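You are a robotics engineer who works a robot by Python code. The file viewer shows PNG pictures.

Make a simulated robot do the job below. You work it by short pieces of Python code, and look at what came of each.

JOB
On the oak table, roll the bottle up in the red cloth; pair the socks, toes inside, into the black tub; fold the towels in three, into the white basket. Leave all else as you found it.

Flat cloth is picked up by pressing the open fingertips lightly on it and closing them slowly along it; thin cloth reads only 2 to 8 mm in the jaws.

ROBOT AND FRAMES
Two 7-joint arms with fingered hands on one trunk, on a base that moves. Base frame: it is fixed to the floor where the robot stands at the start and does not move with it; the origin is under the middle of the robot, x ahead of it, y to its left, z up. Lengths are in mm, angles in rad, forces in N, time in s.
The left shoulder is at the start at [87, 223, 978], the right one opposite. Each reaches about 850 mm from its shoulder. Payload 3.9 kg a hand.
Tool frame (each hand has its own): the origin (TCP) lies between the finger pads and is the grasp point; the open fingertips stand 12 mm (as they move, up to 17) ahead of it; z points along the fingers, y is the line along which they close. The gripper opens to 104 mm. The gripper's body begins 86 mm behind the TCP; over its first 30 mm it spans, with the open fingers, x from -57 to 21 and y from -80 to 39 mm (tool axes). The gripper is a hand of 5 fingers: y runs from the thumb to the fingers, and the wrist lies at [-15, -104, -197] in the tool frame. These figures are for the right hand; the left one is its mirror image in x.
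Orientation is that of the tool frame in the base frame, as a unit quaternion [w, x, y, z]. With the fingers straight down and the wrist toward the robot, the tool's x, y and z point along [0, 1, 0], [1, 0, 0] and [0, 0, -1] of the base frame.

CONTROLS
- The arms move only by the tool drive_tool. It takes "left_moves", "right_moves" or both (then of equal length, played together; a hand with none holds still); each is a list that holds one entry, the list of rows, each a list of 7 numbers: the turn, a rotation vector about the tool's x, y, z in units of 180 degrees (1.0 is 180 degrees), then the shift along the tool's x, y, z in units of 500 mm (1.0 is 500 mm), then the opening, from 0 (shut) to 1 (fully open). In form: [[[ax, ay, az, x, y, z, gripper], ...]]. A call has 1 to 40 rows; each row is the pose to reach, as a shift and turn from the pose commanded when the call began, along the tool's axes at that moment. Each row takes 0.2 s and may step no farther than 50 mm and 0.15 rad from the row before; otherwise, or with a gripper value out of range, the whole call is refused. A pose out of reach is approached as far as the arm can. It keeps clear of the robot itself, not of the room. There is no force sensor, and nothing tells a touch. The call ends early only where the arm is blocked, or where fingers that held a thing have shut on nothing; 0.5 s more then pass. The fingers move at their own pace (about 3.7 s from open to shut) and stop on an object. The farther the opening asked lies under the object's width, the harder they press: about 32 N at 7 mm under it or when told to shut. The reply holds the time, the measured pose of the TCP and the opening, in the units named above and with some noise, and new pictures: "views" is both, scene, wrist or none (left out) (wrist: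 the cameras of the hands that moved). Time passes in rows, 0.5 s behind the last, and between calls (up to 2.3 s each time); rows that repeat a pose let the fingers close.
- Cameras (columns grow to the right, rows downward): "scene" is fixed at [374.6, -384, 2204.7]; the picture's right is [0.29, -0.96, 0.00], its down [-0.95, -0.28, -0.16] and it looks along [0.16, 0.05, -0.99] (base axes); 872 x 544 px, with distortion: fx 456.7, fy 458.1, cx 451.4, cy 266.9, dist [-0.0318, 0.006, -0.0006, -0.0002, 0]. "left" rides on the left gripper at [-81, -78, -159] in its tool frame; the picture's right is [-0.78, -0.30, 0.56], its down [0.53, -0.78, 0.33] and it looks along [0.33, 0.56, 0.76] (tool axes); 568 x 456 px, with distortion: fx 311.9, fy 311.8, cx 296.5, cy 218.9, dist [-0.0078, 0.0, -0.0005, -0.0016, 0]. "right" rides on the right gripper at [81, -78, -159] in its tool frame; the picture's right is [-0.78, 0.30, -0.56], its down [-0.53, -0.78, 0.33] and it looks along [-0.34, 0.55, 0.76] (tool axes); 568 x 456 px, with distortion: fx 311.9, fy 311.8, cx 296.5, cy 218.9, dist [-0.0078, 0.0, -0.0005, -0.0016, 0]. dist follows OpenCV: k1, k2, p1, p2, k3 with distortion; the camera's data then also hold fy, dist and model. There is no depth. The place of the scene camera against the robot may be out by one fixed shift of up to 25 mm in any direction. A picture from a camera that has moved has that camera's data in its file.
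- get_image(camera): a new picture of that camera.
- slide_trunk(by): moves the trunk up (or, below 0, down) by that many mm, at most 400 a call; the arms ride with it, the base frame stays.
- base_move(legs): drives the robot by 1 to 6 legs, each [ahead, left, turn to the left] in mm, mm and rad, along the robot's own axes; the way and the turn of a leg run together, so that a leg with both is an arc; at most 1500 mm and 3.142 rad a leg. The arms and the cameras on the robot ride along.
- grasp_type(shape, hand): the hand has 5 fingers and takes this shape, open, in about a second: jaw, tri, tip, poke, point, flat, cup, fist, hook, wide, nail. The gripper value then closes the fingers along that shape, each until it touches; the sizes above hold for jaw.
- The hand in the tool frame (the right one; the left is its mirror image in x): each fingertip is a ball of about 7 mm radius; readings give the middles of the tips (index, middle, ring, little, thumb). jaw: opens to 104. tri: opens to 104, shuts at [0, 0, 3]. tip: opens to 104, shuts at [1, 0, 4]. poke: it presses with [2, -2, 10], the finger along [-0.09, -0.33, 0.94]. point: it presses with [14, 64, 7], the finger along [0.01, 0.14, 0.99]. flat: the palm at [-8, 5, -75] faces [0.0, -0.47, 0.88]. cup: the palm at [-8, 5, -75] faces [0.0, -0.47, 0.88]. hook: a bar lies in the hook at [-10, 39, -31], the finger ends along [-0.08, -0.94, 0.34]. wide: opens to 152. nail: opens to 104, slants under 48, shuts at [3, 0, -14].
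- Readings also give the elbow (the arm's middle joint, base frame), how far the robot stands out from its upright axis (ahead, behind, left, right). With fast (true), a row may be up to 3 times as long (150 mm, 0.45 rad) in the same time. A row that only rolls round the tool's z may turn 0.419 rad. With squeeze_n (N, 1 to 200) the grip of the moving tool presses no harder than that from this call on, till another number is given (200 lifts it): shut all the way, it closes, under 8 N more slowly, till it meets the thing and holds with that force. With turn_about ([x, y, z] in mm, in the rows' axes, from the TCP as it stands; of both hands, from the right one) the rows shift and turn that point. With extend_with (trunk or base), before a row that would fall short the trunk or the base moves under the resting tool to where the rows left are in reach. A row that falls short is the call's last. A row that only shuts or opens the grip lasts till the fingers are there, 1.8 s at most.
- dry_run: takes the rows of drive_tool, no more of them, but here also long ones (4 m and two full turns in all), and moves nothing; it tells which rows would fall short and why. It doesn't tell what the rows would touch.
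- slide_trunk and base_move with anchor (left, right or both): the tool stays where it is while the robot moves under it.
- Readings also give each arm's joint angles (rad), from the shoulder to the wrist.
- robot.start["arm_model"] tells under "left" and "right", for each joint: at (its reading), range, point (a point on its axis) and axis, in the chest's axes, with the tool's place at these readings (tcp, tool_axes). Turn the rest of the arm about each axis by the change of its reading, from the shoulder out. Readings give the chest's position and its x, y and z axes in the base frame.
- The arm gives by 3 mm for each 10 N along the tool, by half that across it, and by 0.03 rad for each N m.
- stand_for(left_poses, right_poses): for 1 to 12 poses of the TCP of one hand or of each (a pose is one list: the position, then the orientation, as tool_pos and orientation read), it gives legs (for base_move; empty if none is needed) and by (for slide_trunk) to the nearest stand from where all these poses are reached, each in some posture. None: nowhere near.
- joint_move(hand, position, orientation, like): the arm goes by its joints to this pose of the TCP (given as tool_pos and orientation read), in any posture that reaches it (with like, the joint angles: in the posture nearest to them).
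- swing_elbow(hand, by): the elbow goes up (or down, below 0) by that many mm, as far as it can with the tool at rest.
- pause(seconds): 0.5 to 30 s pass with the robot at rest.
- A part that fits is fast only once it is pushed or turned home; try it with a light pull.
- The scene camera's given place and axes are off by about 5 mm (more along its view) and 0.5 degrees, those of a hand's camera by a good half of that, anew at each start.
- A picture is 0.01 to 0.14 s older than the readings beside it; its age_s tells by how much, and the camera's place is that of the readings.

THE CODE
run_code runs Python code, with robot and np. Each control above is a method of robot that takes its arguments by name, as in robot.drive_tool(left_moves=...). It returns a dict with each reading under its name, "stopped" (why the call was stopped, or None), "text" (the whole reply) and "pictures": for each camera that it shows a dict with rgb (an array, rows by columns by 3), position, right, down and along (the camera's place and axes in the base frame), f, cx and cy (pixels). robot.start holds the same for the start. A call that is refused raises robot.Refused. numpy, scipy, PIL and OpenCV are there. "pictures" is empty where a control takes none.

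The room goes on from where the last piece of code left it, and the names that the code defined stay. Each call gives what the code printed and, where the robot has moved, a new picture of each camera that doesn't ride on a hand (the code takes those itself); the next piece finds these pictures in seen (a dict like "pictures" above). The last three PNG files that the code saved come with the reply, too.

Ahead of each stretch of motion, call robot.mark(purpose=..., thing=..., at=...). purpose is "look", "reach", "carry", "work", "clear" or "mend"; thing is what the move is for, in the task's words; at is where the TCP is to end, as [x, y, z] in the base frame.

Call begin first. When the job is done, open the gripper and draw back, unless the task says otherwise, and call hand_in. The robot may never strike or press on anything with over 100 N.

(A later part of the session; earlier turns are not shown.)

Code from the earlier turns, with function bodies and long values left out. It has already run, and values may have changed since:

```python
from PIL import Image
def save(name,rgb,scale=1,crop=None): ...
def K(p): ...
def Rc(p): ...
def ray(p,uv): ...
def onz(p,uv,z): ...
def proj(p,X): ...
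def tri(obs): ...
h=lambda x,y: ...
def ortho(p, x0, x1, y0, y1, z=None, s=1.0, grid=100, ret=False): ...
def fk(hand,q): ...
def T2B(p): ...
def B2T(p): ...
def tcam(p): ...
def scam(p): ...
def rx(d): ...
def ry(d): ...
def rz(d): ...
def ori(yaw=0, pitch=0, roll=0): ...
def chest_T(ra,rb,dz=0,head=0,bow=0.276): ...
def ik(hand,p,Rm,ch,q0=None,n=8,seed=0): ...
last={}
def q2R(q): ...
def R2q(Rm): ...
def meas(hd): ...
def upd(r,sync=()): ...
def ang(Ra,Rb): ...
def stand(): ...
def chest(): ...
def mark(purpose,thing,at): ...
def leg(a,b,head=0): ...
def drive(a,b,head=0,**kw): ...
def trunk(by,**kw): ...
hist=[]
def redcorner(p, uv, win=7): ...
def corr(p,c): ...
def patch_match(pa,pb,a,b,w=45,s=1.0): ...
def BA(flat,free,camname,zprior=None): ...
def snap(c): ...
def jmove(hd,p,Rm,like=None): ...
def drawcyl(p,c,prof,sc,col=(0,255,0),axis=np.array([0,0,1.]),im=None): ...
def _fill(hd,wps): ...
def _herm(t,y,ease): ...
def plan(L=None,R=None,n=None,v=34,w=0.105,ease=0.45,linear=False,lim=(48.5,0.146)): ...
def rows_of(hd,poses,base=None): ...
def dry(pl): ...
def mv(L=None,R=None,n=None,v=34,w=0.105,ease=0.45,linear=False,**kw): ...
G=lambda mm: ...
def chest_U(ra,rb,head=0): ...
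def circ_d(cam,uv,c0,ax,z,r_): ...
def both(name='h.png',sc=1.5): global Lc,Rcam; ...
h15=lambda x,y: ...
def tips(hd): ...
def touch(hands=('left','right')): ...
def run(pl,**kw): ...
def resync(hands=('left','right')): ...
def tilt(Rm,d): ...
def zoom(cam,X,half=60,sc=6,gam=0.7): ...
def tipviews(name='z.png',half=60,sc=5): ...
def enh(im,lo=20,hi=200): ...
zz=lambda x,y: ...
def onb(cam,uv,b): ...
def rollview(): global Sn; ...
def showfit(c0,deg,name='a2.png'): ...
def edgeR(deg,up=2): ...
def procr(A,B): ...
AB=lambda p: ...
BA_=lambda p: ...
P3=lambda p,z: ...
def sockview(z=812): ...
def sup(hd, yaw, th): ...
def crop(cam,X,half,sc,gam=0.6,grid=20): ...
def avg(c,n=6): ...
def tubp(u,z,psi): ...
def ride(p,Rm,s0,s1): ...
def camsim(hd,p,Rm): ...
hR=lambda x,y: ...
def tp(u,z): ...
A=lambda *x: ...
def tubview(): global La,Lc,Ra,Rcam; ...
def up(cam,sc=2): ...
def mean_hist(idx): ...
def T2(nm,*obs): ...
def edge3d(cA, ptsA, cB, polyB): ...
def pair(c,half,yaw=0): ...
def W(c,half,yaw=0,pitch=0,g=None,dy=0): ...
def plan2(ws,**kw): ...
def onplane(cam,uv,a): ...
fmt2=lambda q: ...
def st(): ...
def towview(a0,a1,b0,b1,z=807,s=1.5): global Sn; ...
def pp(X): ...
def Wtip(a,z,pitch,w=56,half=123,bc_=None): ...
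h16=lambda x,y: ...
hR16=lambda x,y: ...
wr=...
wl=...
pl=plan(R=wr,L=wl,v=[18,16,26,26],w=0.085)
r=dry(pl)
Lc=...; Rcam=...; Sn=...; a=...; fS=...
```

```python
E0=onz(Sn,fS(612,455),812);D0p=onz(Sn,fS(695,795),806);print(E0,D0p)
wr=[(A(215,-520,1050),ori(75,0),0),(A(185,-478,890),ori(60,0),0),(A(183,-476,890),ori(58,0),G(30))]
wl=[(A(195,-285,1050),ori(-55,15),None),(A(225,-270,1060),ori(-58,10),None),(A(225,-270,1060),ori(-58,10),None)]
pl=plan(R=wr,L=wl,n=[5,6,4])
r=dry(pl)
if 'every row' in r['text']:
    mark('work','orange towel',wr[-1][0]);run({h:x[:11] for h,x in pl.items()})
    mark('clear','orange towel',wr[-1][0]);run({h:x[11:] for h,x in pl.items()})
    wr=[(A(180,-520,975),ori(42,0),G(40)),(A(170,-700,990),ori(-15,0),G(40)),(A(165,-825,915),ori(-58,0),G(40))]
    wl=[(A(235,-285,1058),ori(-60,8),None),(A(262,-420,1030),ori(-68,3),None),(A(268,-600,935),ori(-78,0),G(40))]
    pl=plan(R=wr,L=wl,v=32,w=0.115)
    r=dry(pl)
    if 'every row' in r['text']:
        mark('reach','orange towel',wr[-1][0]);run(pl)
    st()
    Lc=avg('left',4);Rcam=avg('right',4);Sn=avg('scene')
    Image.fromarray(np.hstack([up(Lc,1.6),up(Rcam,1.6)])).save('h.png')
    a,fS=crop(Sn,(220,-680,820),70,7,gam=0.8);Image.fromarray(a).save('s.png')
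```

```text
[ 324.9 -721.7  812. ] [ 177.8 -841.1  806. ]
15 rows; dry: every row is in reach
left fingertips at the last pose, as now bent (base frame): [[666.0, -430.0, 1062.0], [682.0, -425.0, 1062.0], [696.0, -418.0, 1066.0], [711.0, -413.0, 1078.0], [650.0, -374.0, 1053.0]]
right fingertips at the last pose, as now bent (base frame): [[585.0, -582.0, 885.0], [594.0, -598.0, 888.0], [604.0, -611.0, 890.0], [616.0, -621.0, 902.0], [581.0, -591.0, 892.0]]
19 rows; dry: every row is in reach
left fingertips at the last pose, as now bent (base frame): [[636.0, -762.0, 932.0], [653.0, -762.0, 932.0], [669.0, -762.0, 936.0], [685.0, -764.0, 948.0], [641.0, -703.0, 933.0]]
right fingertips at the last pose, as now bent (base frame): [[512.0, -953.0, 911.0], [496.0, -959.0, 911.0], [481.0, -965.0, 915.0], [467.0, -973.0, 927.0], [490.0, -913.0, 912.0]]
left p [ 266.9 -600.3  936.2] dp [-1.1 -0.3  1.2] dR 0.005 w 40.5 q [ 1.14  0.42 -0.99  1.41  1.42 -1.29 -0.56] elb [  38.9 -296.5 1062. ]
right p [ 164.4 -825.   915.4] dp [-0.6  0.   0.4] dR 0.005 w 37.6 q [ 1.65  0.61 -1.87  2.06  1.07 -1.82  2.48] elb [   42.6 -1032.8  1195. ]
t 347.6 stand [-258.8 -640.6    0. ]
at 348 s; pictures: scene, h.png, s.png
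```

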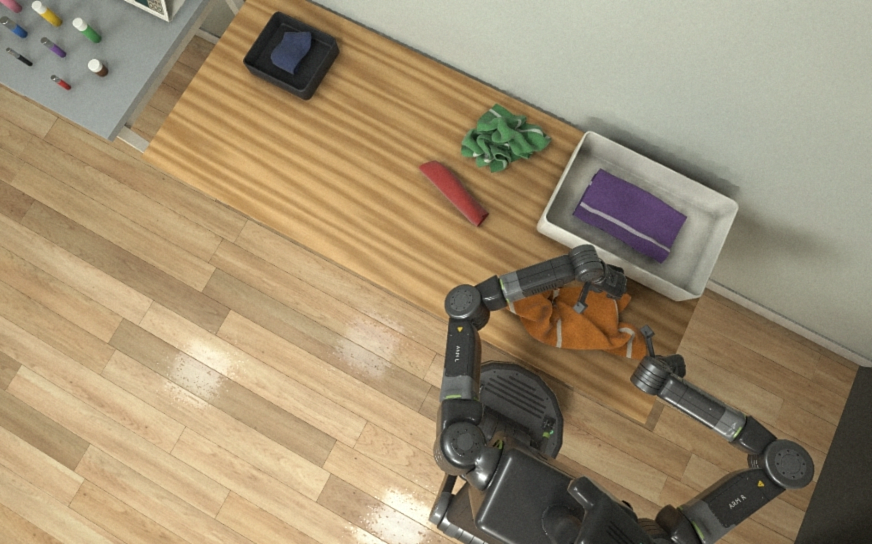

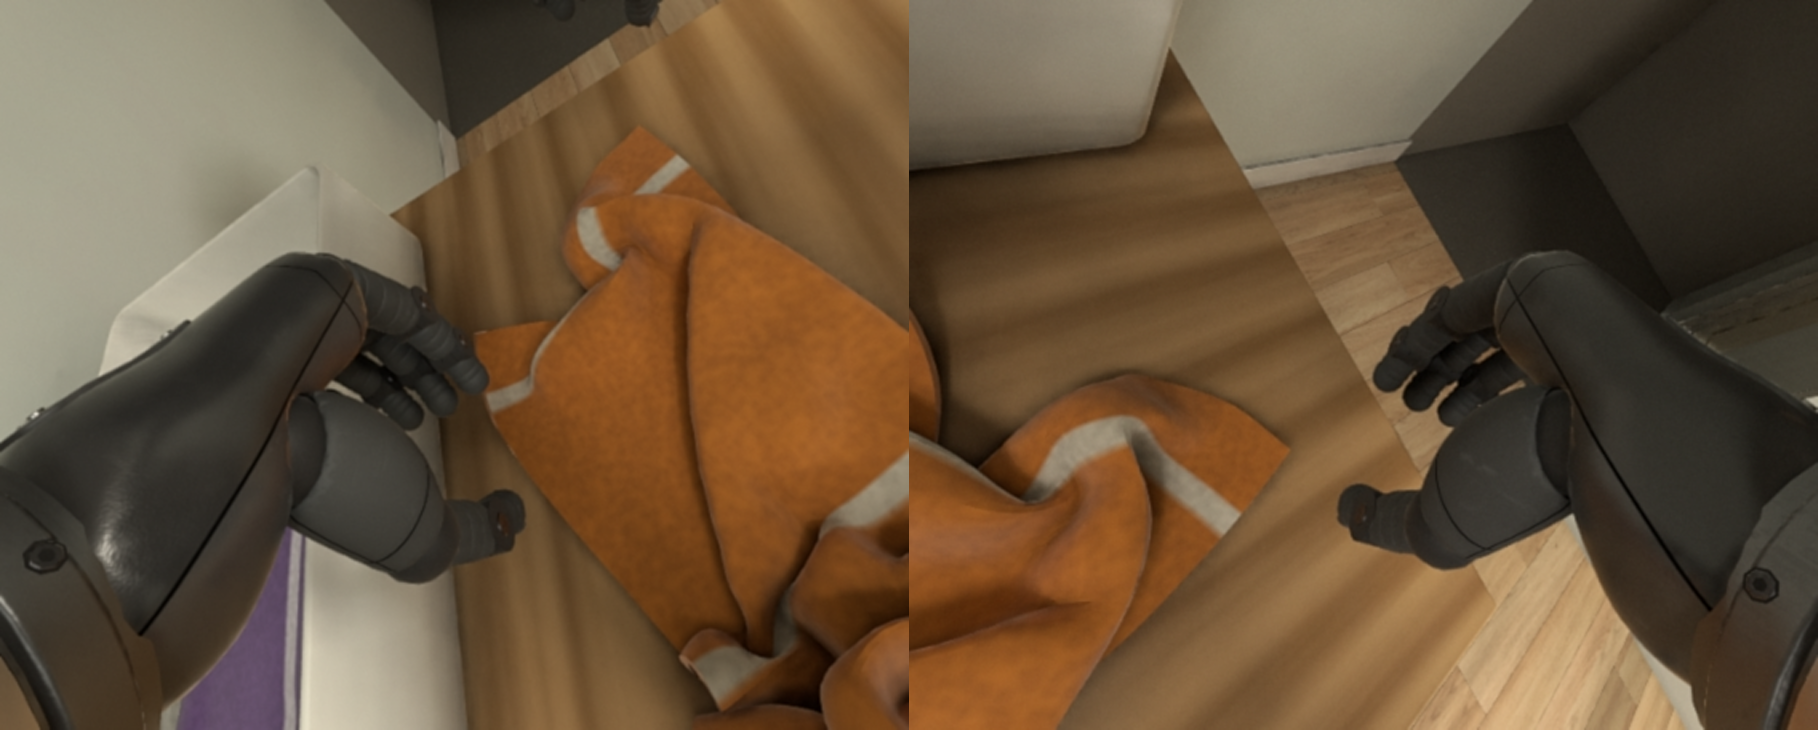

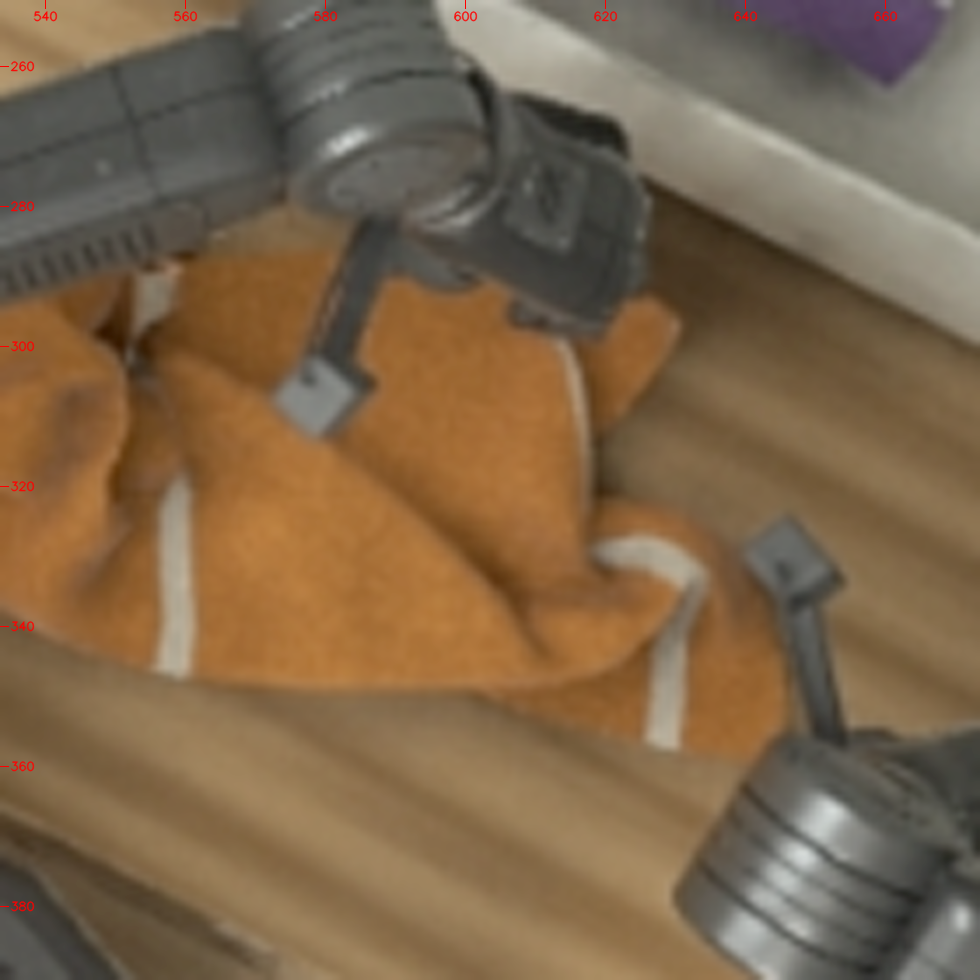

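```python
T2('Dp',(Lc,h16(641,127)),(Rcam,hR16(1291,451)))
T2('Dp stripe',(Lc,h16(683,160)),(Rcam,hR16(1234,523)))
T2('bump',(Lc,h16(584,215)),(Rcam,hR16(1128,428)))
T2('E',(Lc,h16(475,333)),(Sn,fS(683,322)))
XE=A(305,-700,812);XD=A(200,-820,810)
a1,f1=crop(Lc,XE,55,8,gam=0.7);a2,f2=crop(Rcam,XD,55,8,gam=0.7)
Image.fromarray(np.hstack([a1,a2])).save('z.png')
Sprev=[q for t,nm,q in hist if nm=='scene' and t is not None and 335<t<340][-1]
Image.fromarray(np.hstack([ortho(x,130,400,-880,-620,z=808,s=2.3,grid=25) for x in (Lc,Rcam,Sprev)])).save('o.png')
```

```text
Dp [ 173.4 -841.2  806.3] [0.4, 0.4]
Dp stripe [ 157.9 -793.4  807.4] [0.3, 0.3]
bump [ 223.8 -765.8  836. ] [1.5, 1.5]
E [ 322.8 -718.5  832.1] [0.6, 0.6]
at 348 s; pictures: z.png, o.png
```

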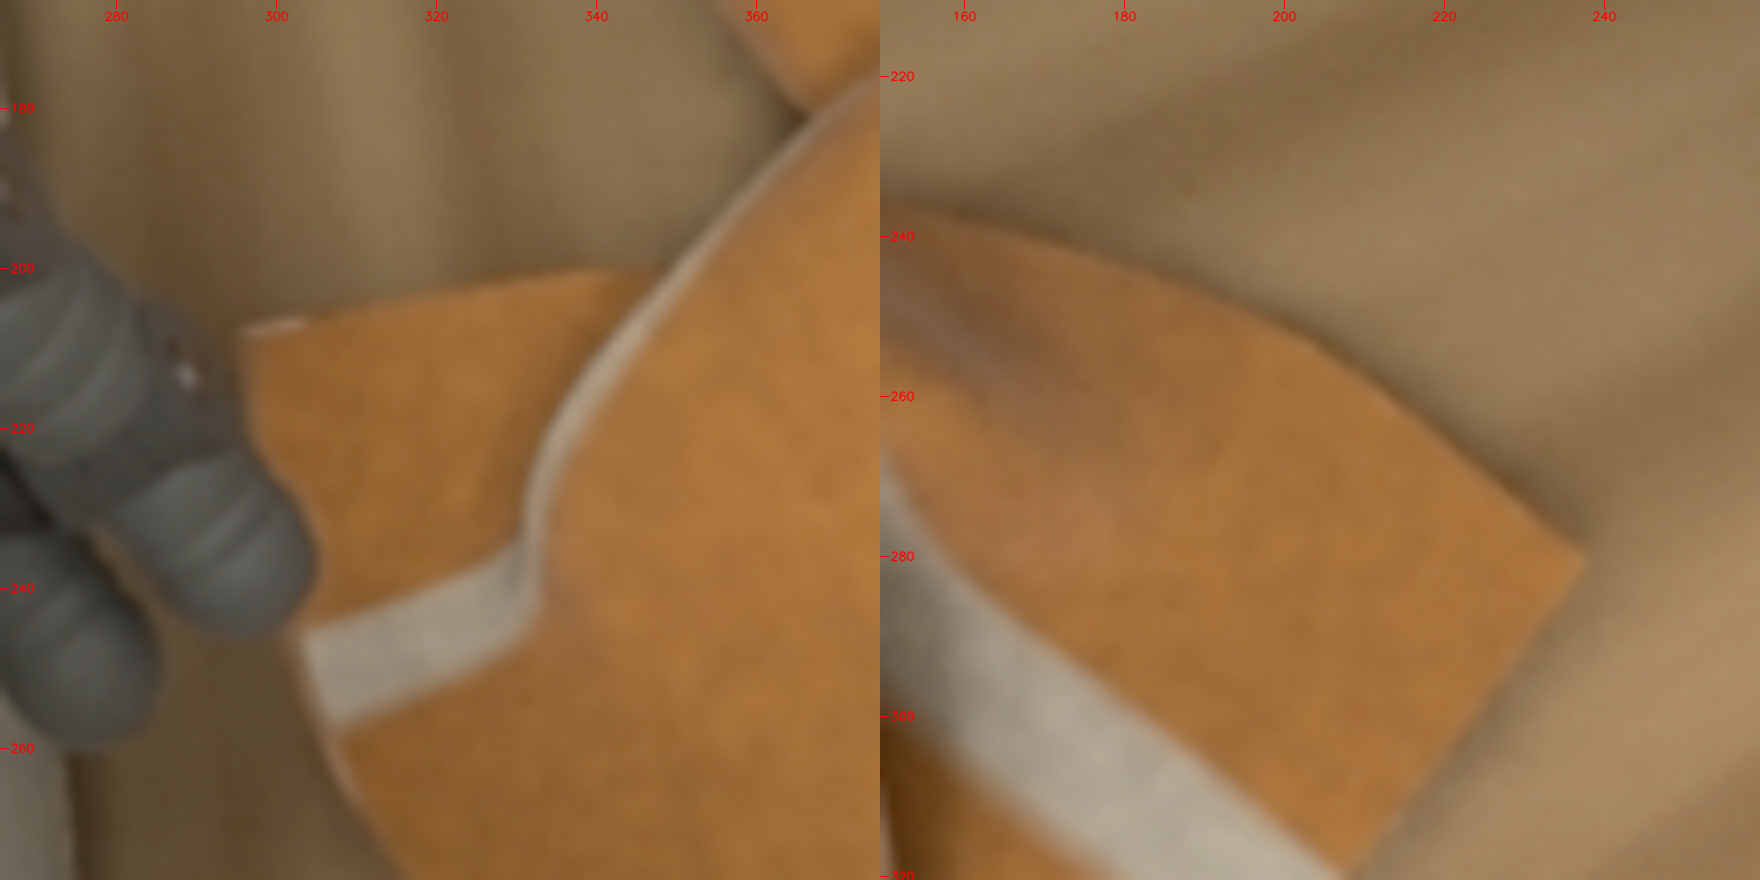

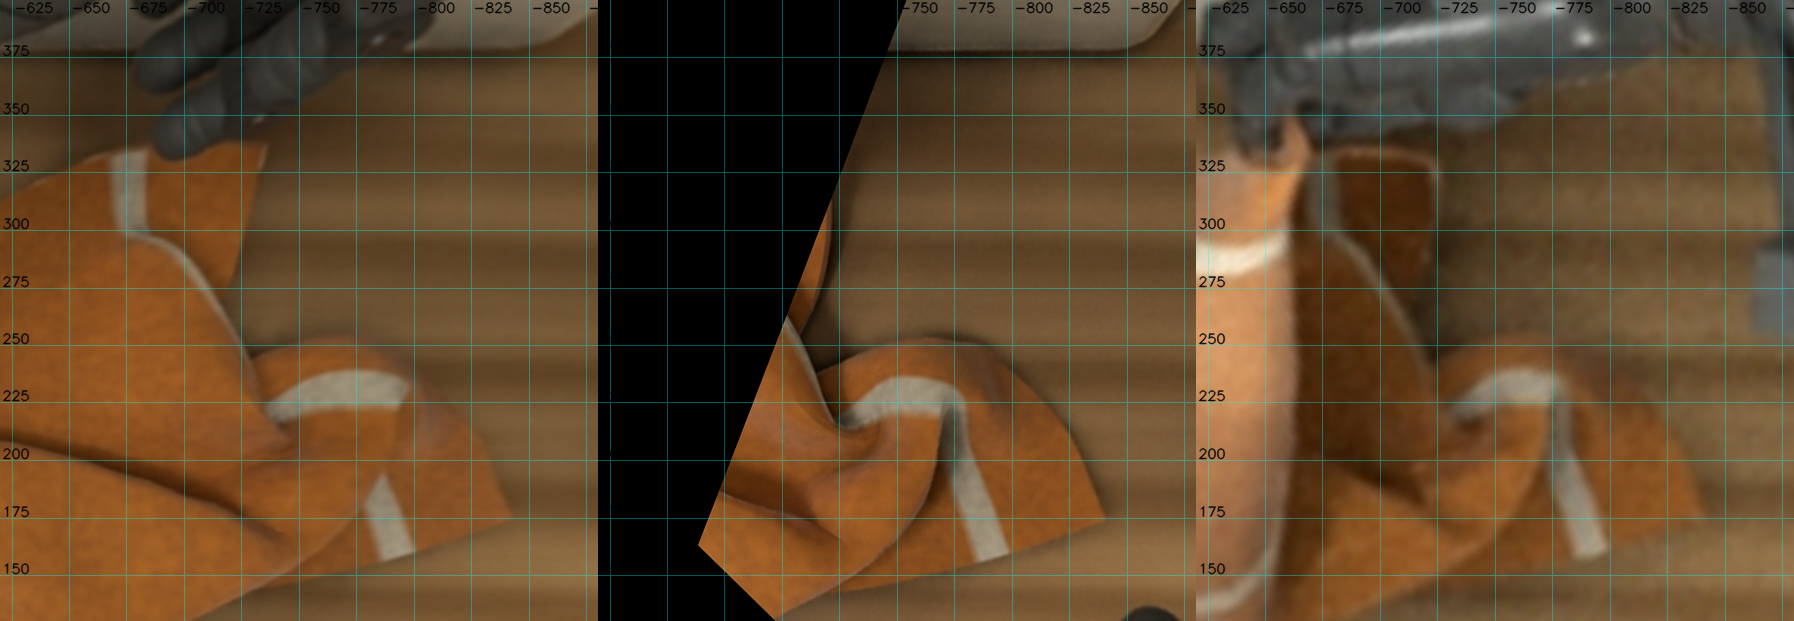

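```python
gl,gr=A(302,-704,812.5),A(186,-803,811.5)
RL,RR=ori(-92),tilt(ori(-66),-1.8)
pl=plan(L=[(gl+[-2,3,50],RL,G(38)),(gl,RL,G(38))],R=[(gr+[-1,-2,42],RR,G(39)),(gr,RR,G(39))],n=[5,4])
r=dry(pl)
if 'every row' in r['text']:
    mark('reach','orange towel',gr);t0={h:tips(h) for h in ('left','right')}
    run(pl);touch()
    both();Image.fromarray(np.hstack([zoom(Lc,gl,70,5),zoom(Rcam,gr,70,5)])).save('z.png')
```

```text
9 rows; dry: every row is in reach
left fingertips at the last pose, as now bent (base frame): [[643.0, -866.0, 809.0], [660.0, -870.0, 809.0], [675.0, -875.0, 813.0], [690.0, -880.0, 825.0], [661.0, -814.0, 810.0]]
right fingertips at the last pose, as now bent (base frame): [[535.0, -942.0, 808.0], [519.0, -946.0, 808.0], [503.0, -949.0, 812.0], [488.0, -955.0, 824.0], [517.0, -890.0, 808.0]]
left cmd z 812.5 dp [-1.  -0.5  2.3] drot [ 0.002  0.002 -0.   ] w 39.3 dtips z [-0.3  0.   0.5  0.7  0.4] y [ 0.2  0.  -1.4 -0.9  0.6]
right cmd z 811.5 dp [-0.3  0.6  3.3] drot [0.002 0.007 0.002] w 38.4 dtips z [ 0.   0.   0.   0.  -0.4] y [0.  0.  0.  0.  0.6]
at 350 s; pictures: scene, h.png, z.png
```

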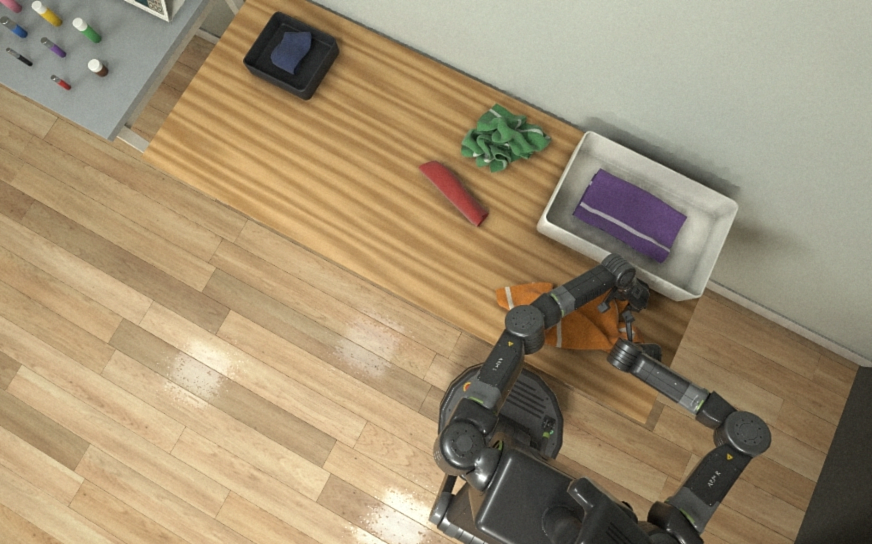

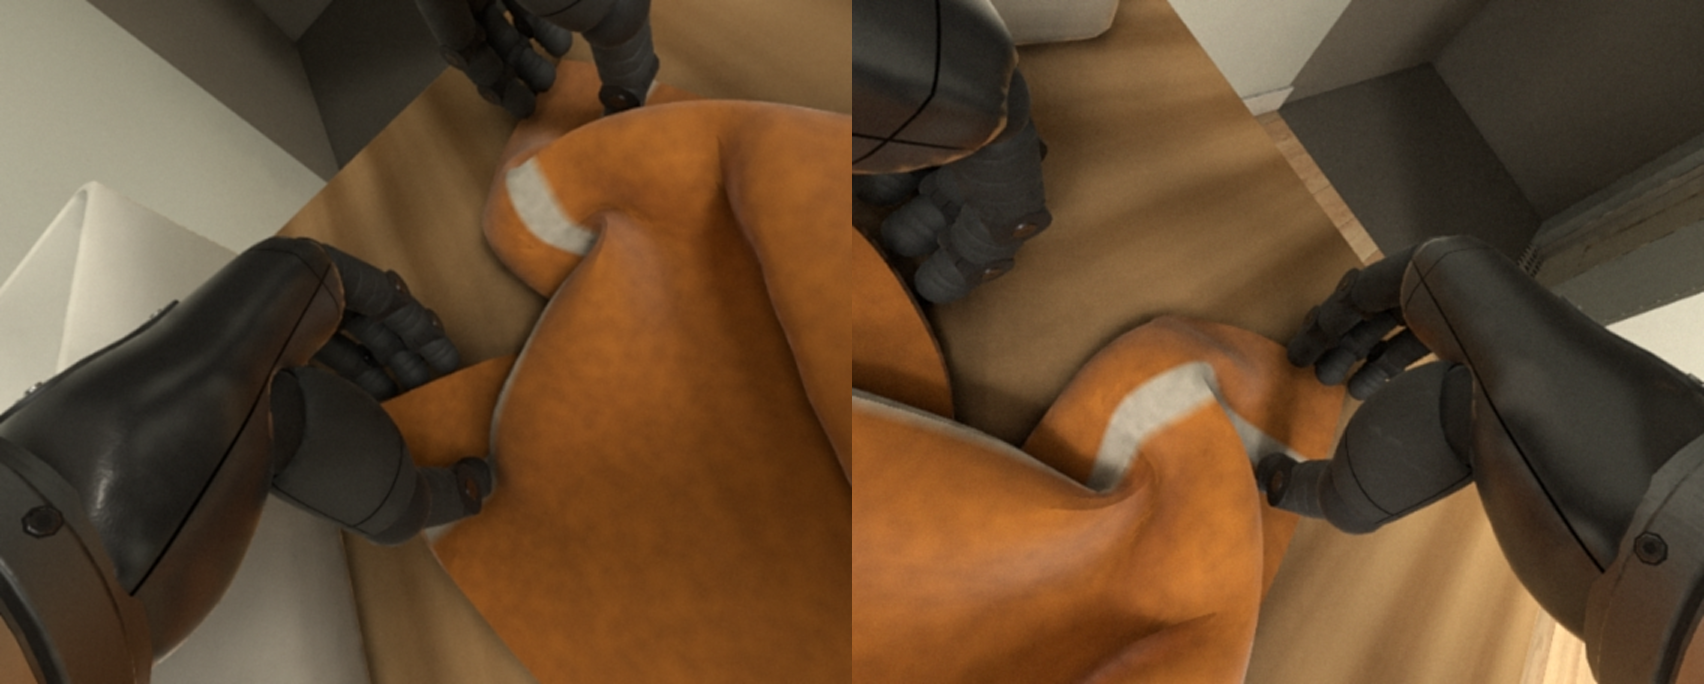

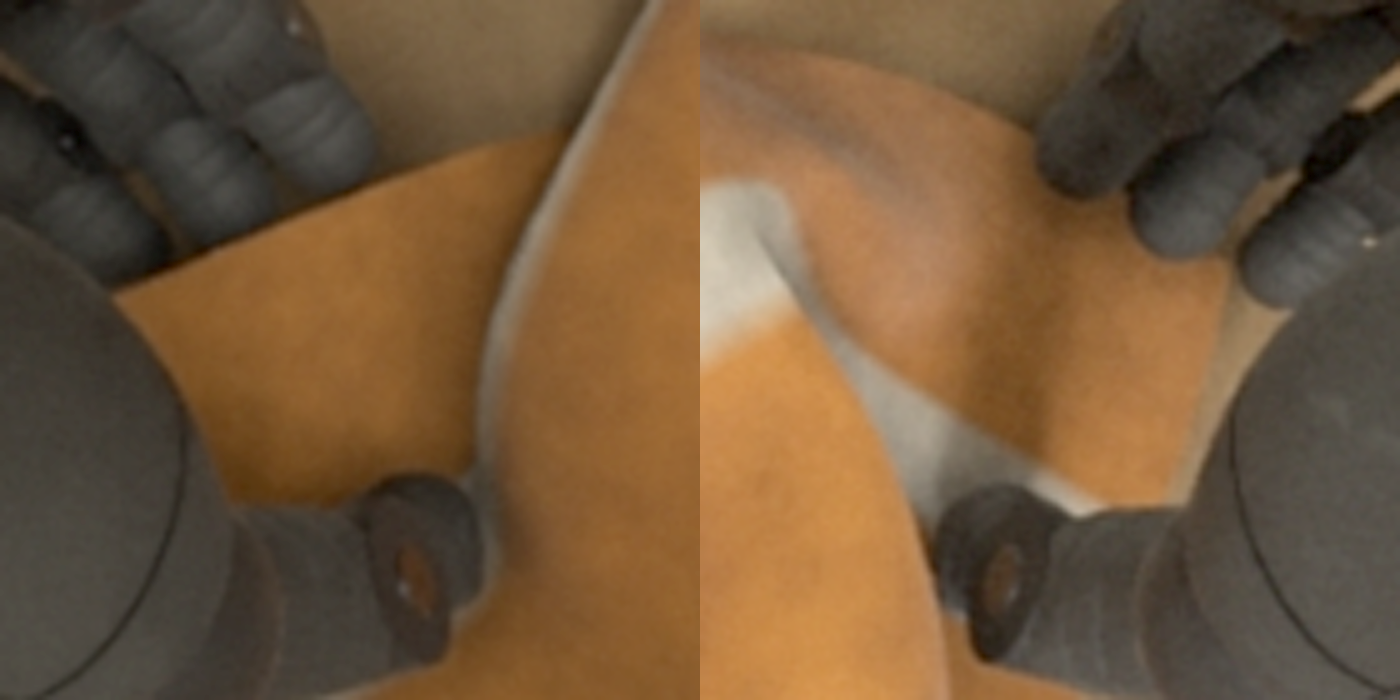

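```python
mark('work','orange towel',gr)
mv(L=[(gl+[0,0,-0.5],None,G(3)),(None,None,0)],R=[(gr,None,G(3)),(None,None,0)],n=[11,1],linear=True)
print(last['left_gripper_width'],last['right_gripper_width']);touch()
both();Image.fromarray(np.hstack([zoom(Lc,gl,70,5),zoom(Rcam,gr,70,5)])).save('z.png')
```

```text
3.4 4.1
left cmd z 812.0 dp [-0.5 -0.3  1.4] drot [ 0.  0. -0.] w 3.4 dtips z [ 0.1 -0.1  0.7  0.5 -5.5] y [-16.9 -18.  -24.5 -24.5  32.2]
right cmd z 811.5 dp [0.3 0.  2.2] drot [-0.004  0.006  0.004] w 4.1 dtips z [-0.2 -1.  -0.4  0.  -2.3] y [-17.  -18.7 -23.3 -24.1  22.6]
at 355 s; pictures: scene, h.png, z.png
```

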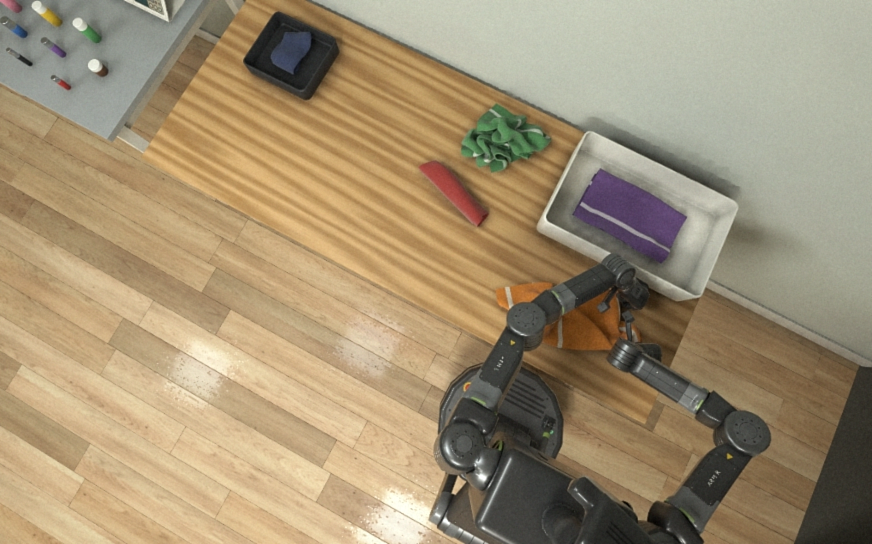

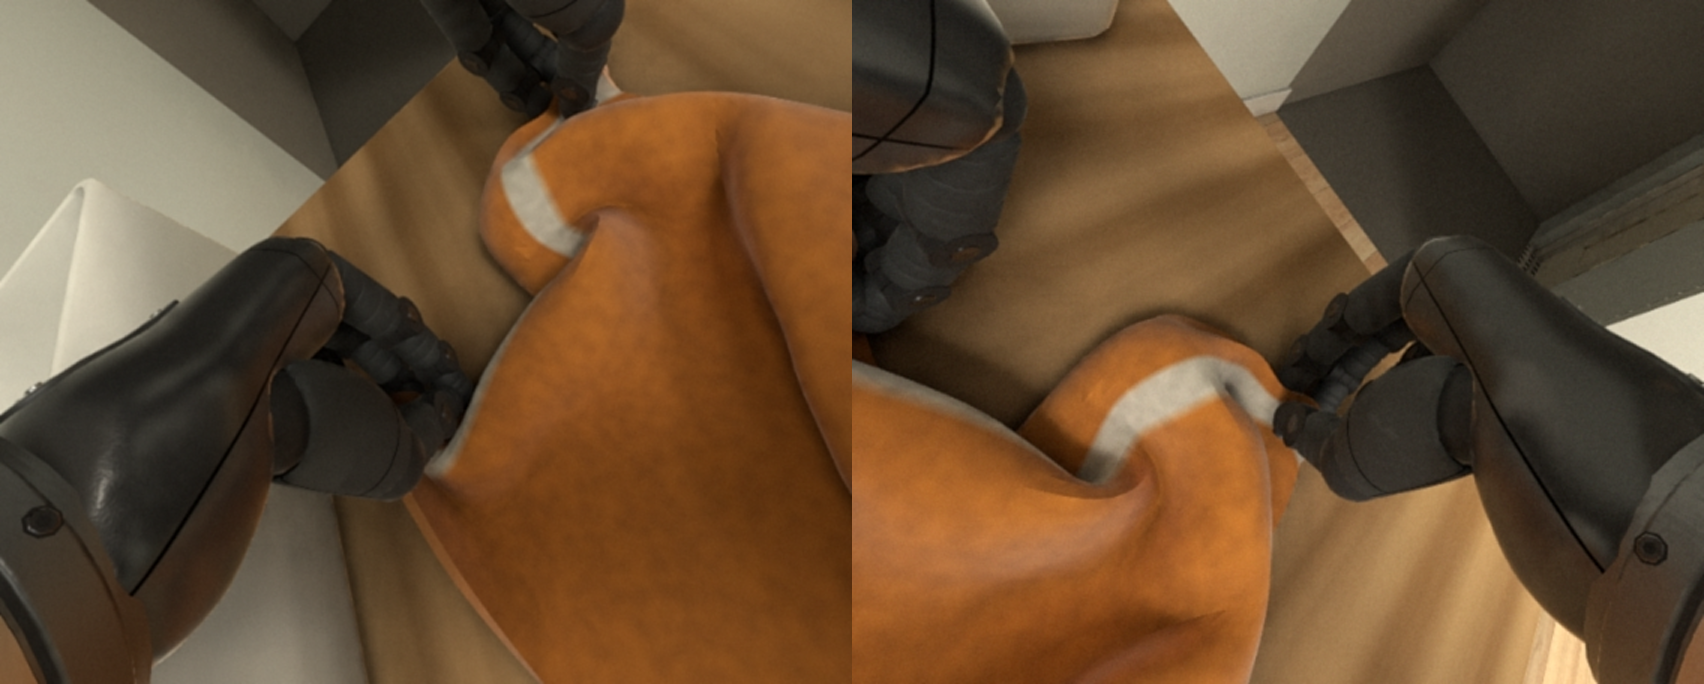

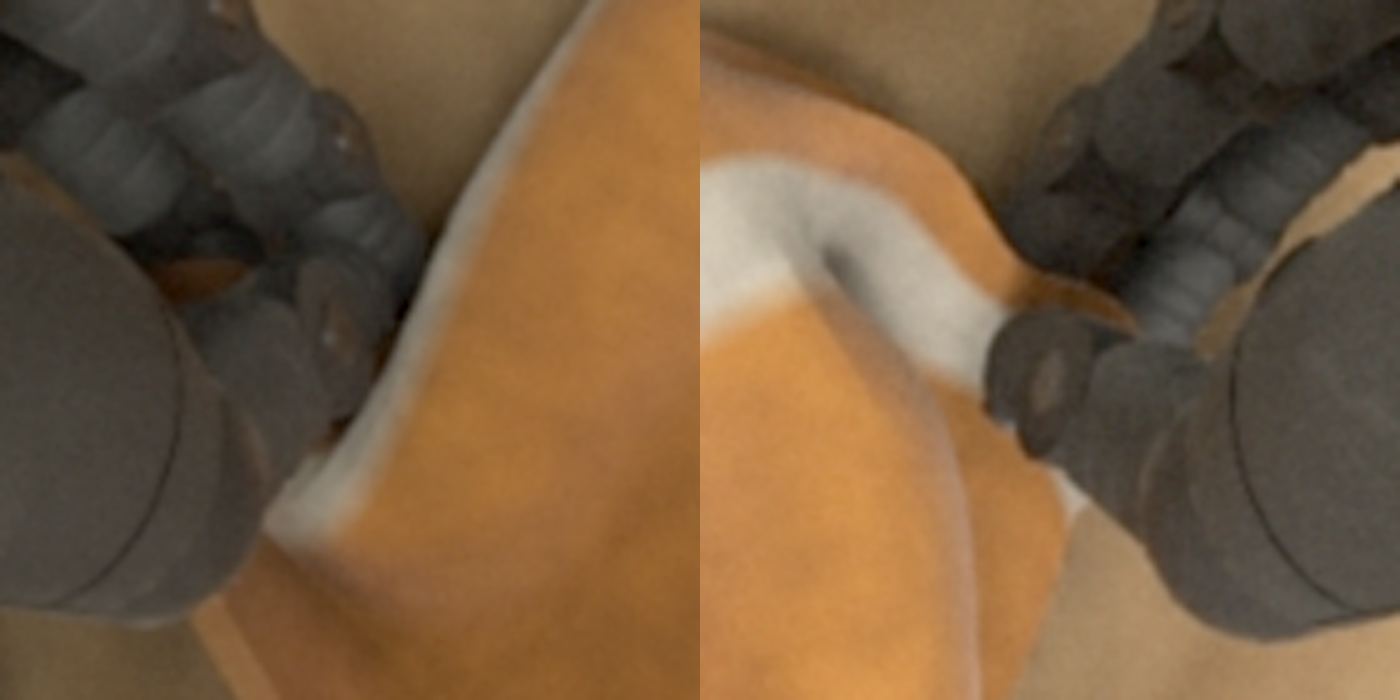

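```python
pl=plan(L=[(A(298,-690,860),ori(-85),0),(A(285,-620,965),ori(-52),0)],R=[(A(188,-802,858),ori(-60),0),(A(205,-800,965),ori(-36),0)],v=[16,24])
r=dry(pl)
if 'every row' in r['text']:
    mark('work','orange towel',(205,-800,965));run(pl);st()
    both();Image.fromarray(np.hstack([zoom(Lc,meas('left')[0],70,5),zoom(Rcam,meas('right')[0],70,5)])).save('z.png')
```

```text
9 rows; dry: every row is in reach
left fingertips at the last pose, as now bent (base frame): [[651.0, -766.0, 962.0], [670.0, -758.0, 962.0], [680.0, -747.0, 965.0], [695.0, -741.0, 978.0], [654.0, -760.0, 969.0]]
right fingertips at the last pose, as now bent (base frame): [[553.0, -921.0, 961.0], [540.0, -931.0, 962.0], [524.0, -940.0, 965.0], [516.0, -951.0, 977.0], [539.0, -913.0, 964.0]]
left p [ 284.3 -620.   966. ] dp [-0.7 -0.   1. ] dR 0.003 w 1.4 q [ 1.41  0.48 -1.37  1.53  1.32 -1.03  0.13] elb [  55.5 -282.1 1138. ]
right p [ 204.5 -800.2  964.8] dp [-0.5 -0.2 -0.2] dR 0.002 w 0.0 q [ 1.78  0.62 -1.86  2.04  1.04 -1.64  2.07] elb [   37.2 -1036.9  1232. ]
t 357.1 stand [-258.8 -640.6    0. ]
at 357 s; pictures: scene, h.png, z.png
```

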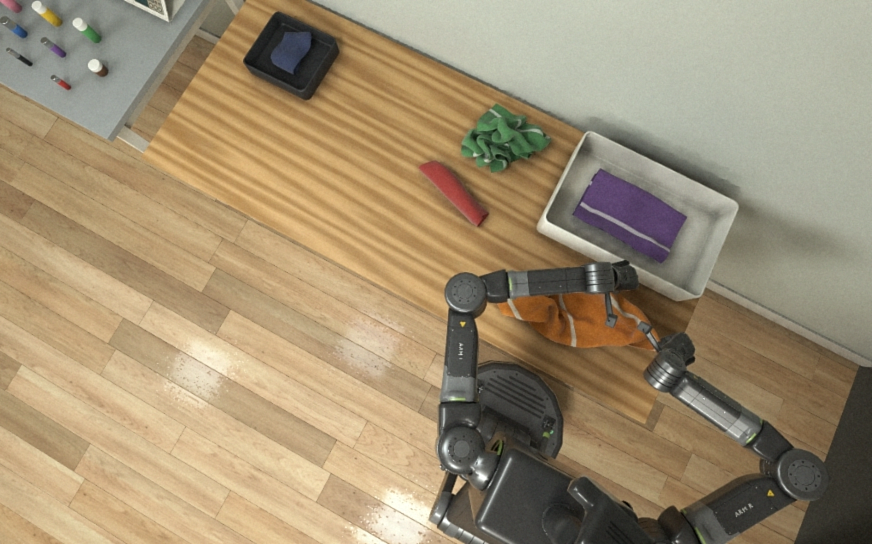

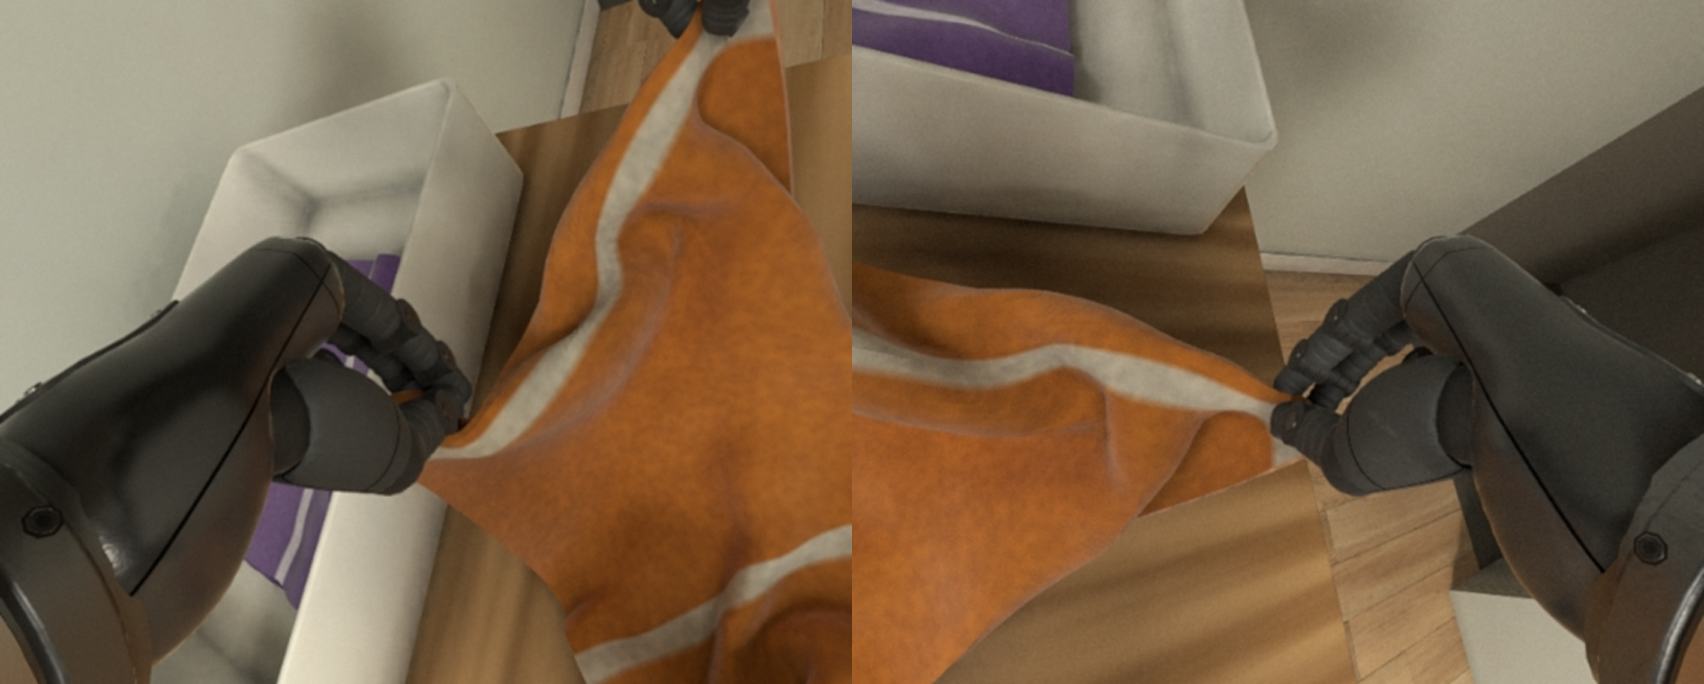

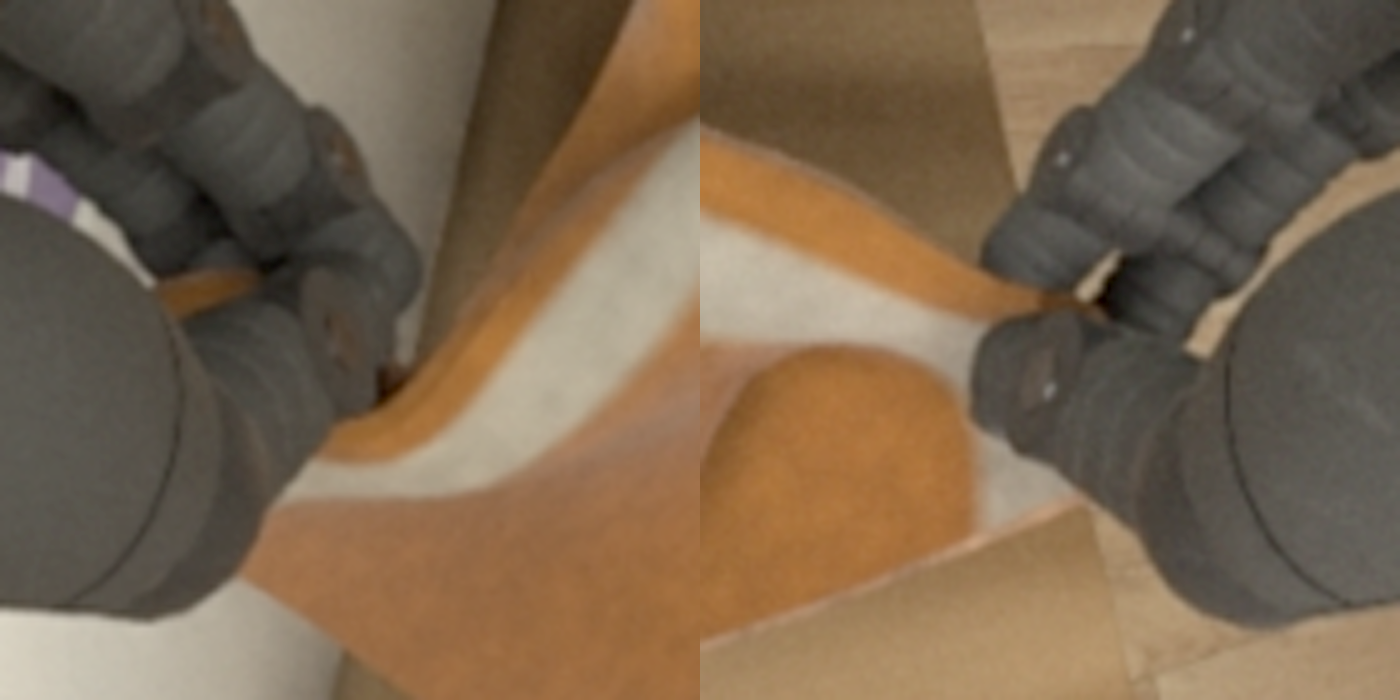

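```python
pl=plan(L=[(A(280,-555,1160),ori(-22,8),0),(A(278,-508,1495),ori(0,30),0)],R=[(A(240,-785,1145),ori(-12,8),0),(A(278,-772,1465),ori(0,30),0)],v=30)
r=dry(pl)
if 'every row' in r['text']:
    mark('work','orange towel',(278,-772,1465));run(pl);st()
    both();Sn=snap('scene')
```

```text
19 rows; dry: every row is in reach
left fingertips at the last pose, as now bent (base frame): [[676.0, -651.0, 1497.0], [681.0, -636.0, 1497.0], [674.0, -618.0, 1496.0], [673.0, -601.0, 1508.0], [669.0, -647.0, 1499.0]]
right fingertips at the last pose, as now bent (base frame): [[630.0, -900.0, 1466.0], [623.0, -915.0, 1466.0], [613.0, -931.0, 1466.0], [606.0, -945.0, 1477.0], [614.0, -901.0, 1460.0]]
left p [ 276.1 -508.7 1496.9] dp [-1.9 -0.7  1.9] dR 0.004 w 0.0 q [ 2.31  0.39 -1.17  1.2   1.1  -1.59  0.72] elb [  -8.9 -307.6 1395. ]
right p [ 275.8 -770.9 1466.3] dp [-2.2  1.1  1.3] dR 0.003 w 0.0 q [ 2.42  0.49 -1.46  1.35  1.28 -1.45  0.85] elb [ -35.9 -999.9 1408. ]
t 361.9 stand [-258.8 -640.6    0. ]
at 363 s; pictures: scene, h.png
```

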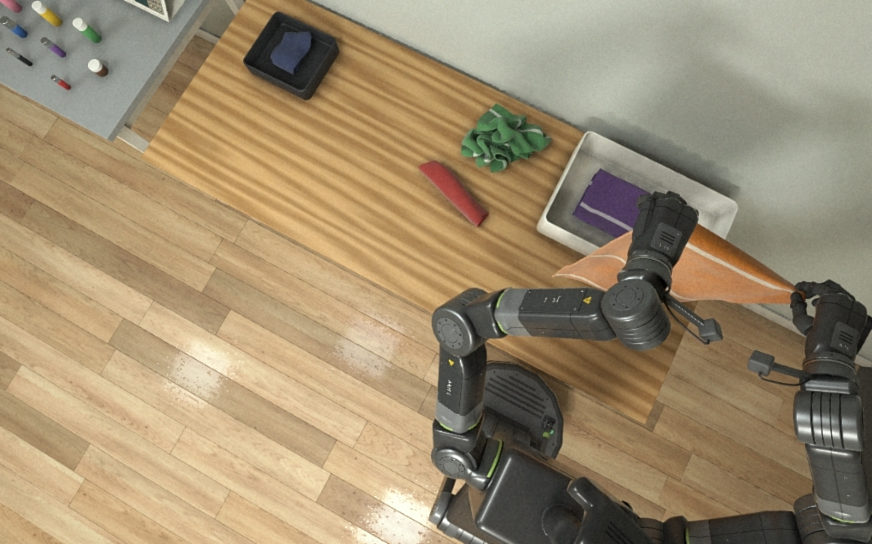

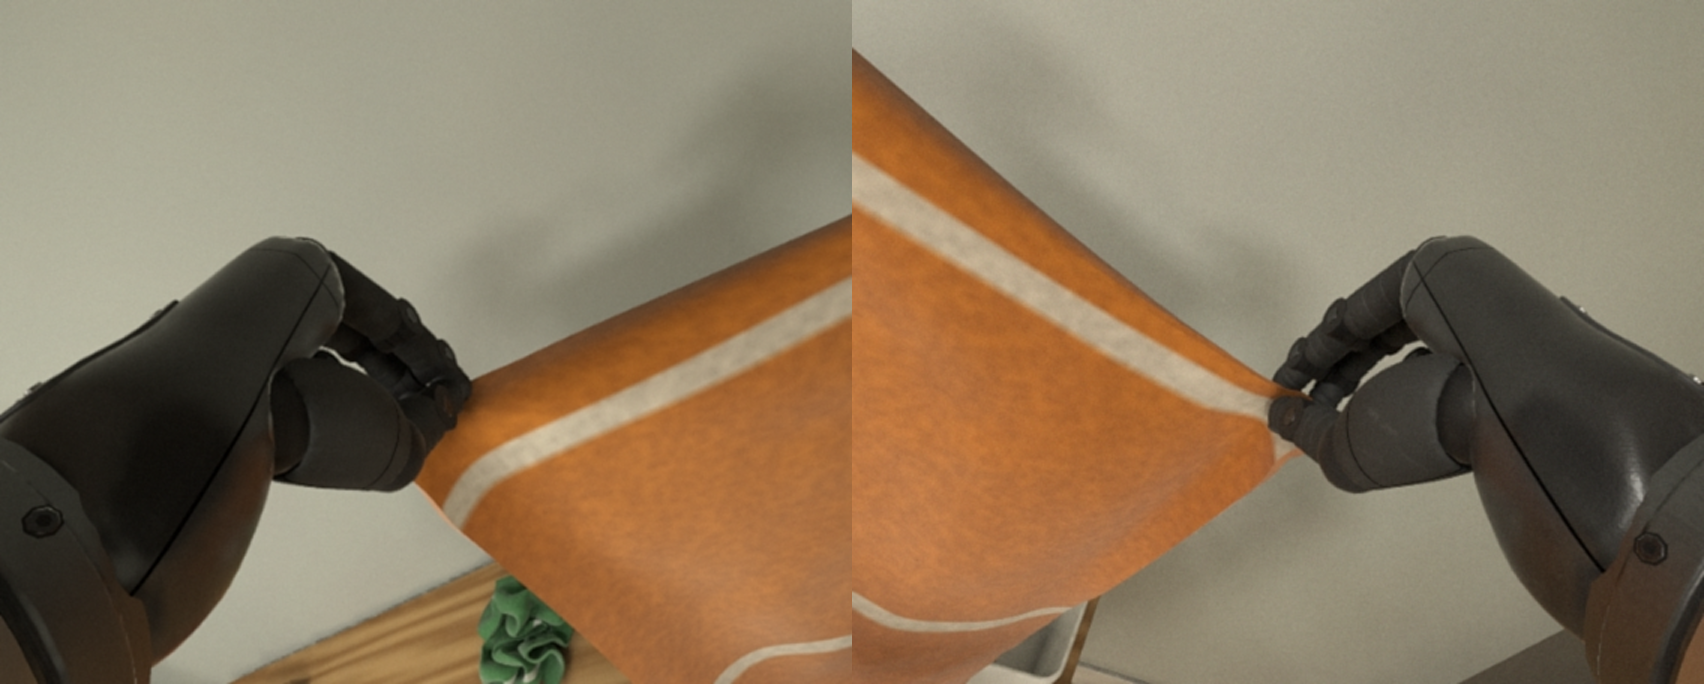

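```python
print('bottom left',onz(Sn,(554,274.5),940),onz(Sn,(554,274.5),960))
mark('carry','orange towel',(380,125,1465))
drive(-158,252,0);st()
both();Sn=snap('scene')
```

```text
bottom left [ 248.6 -467.9  940. ] [ 243.8 -465.3  960. ]
left p [ 383.3  379.1 1497.2] dp [0. 0. 0.] dR 0.000 w 0.0 q [ 2.31  0.39 -1.17  1.21  1.1  -1.6   0.72] elb [ 102.1  585.9 1396. ]
right p [ 379.8  117.4 1466.6] dp [0. 0. 0.] dR 0.000 w 0.0 q [ 2.42  0.49 -1.46  1.35  1.28 -1.45  0.85] elb [  64.6 -105.3 1408. ]
t 368.5 stand [-151.   256.5   -0. ]
at 370 s; pictures: scene, h.png
```

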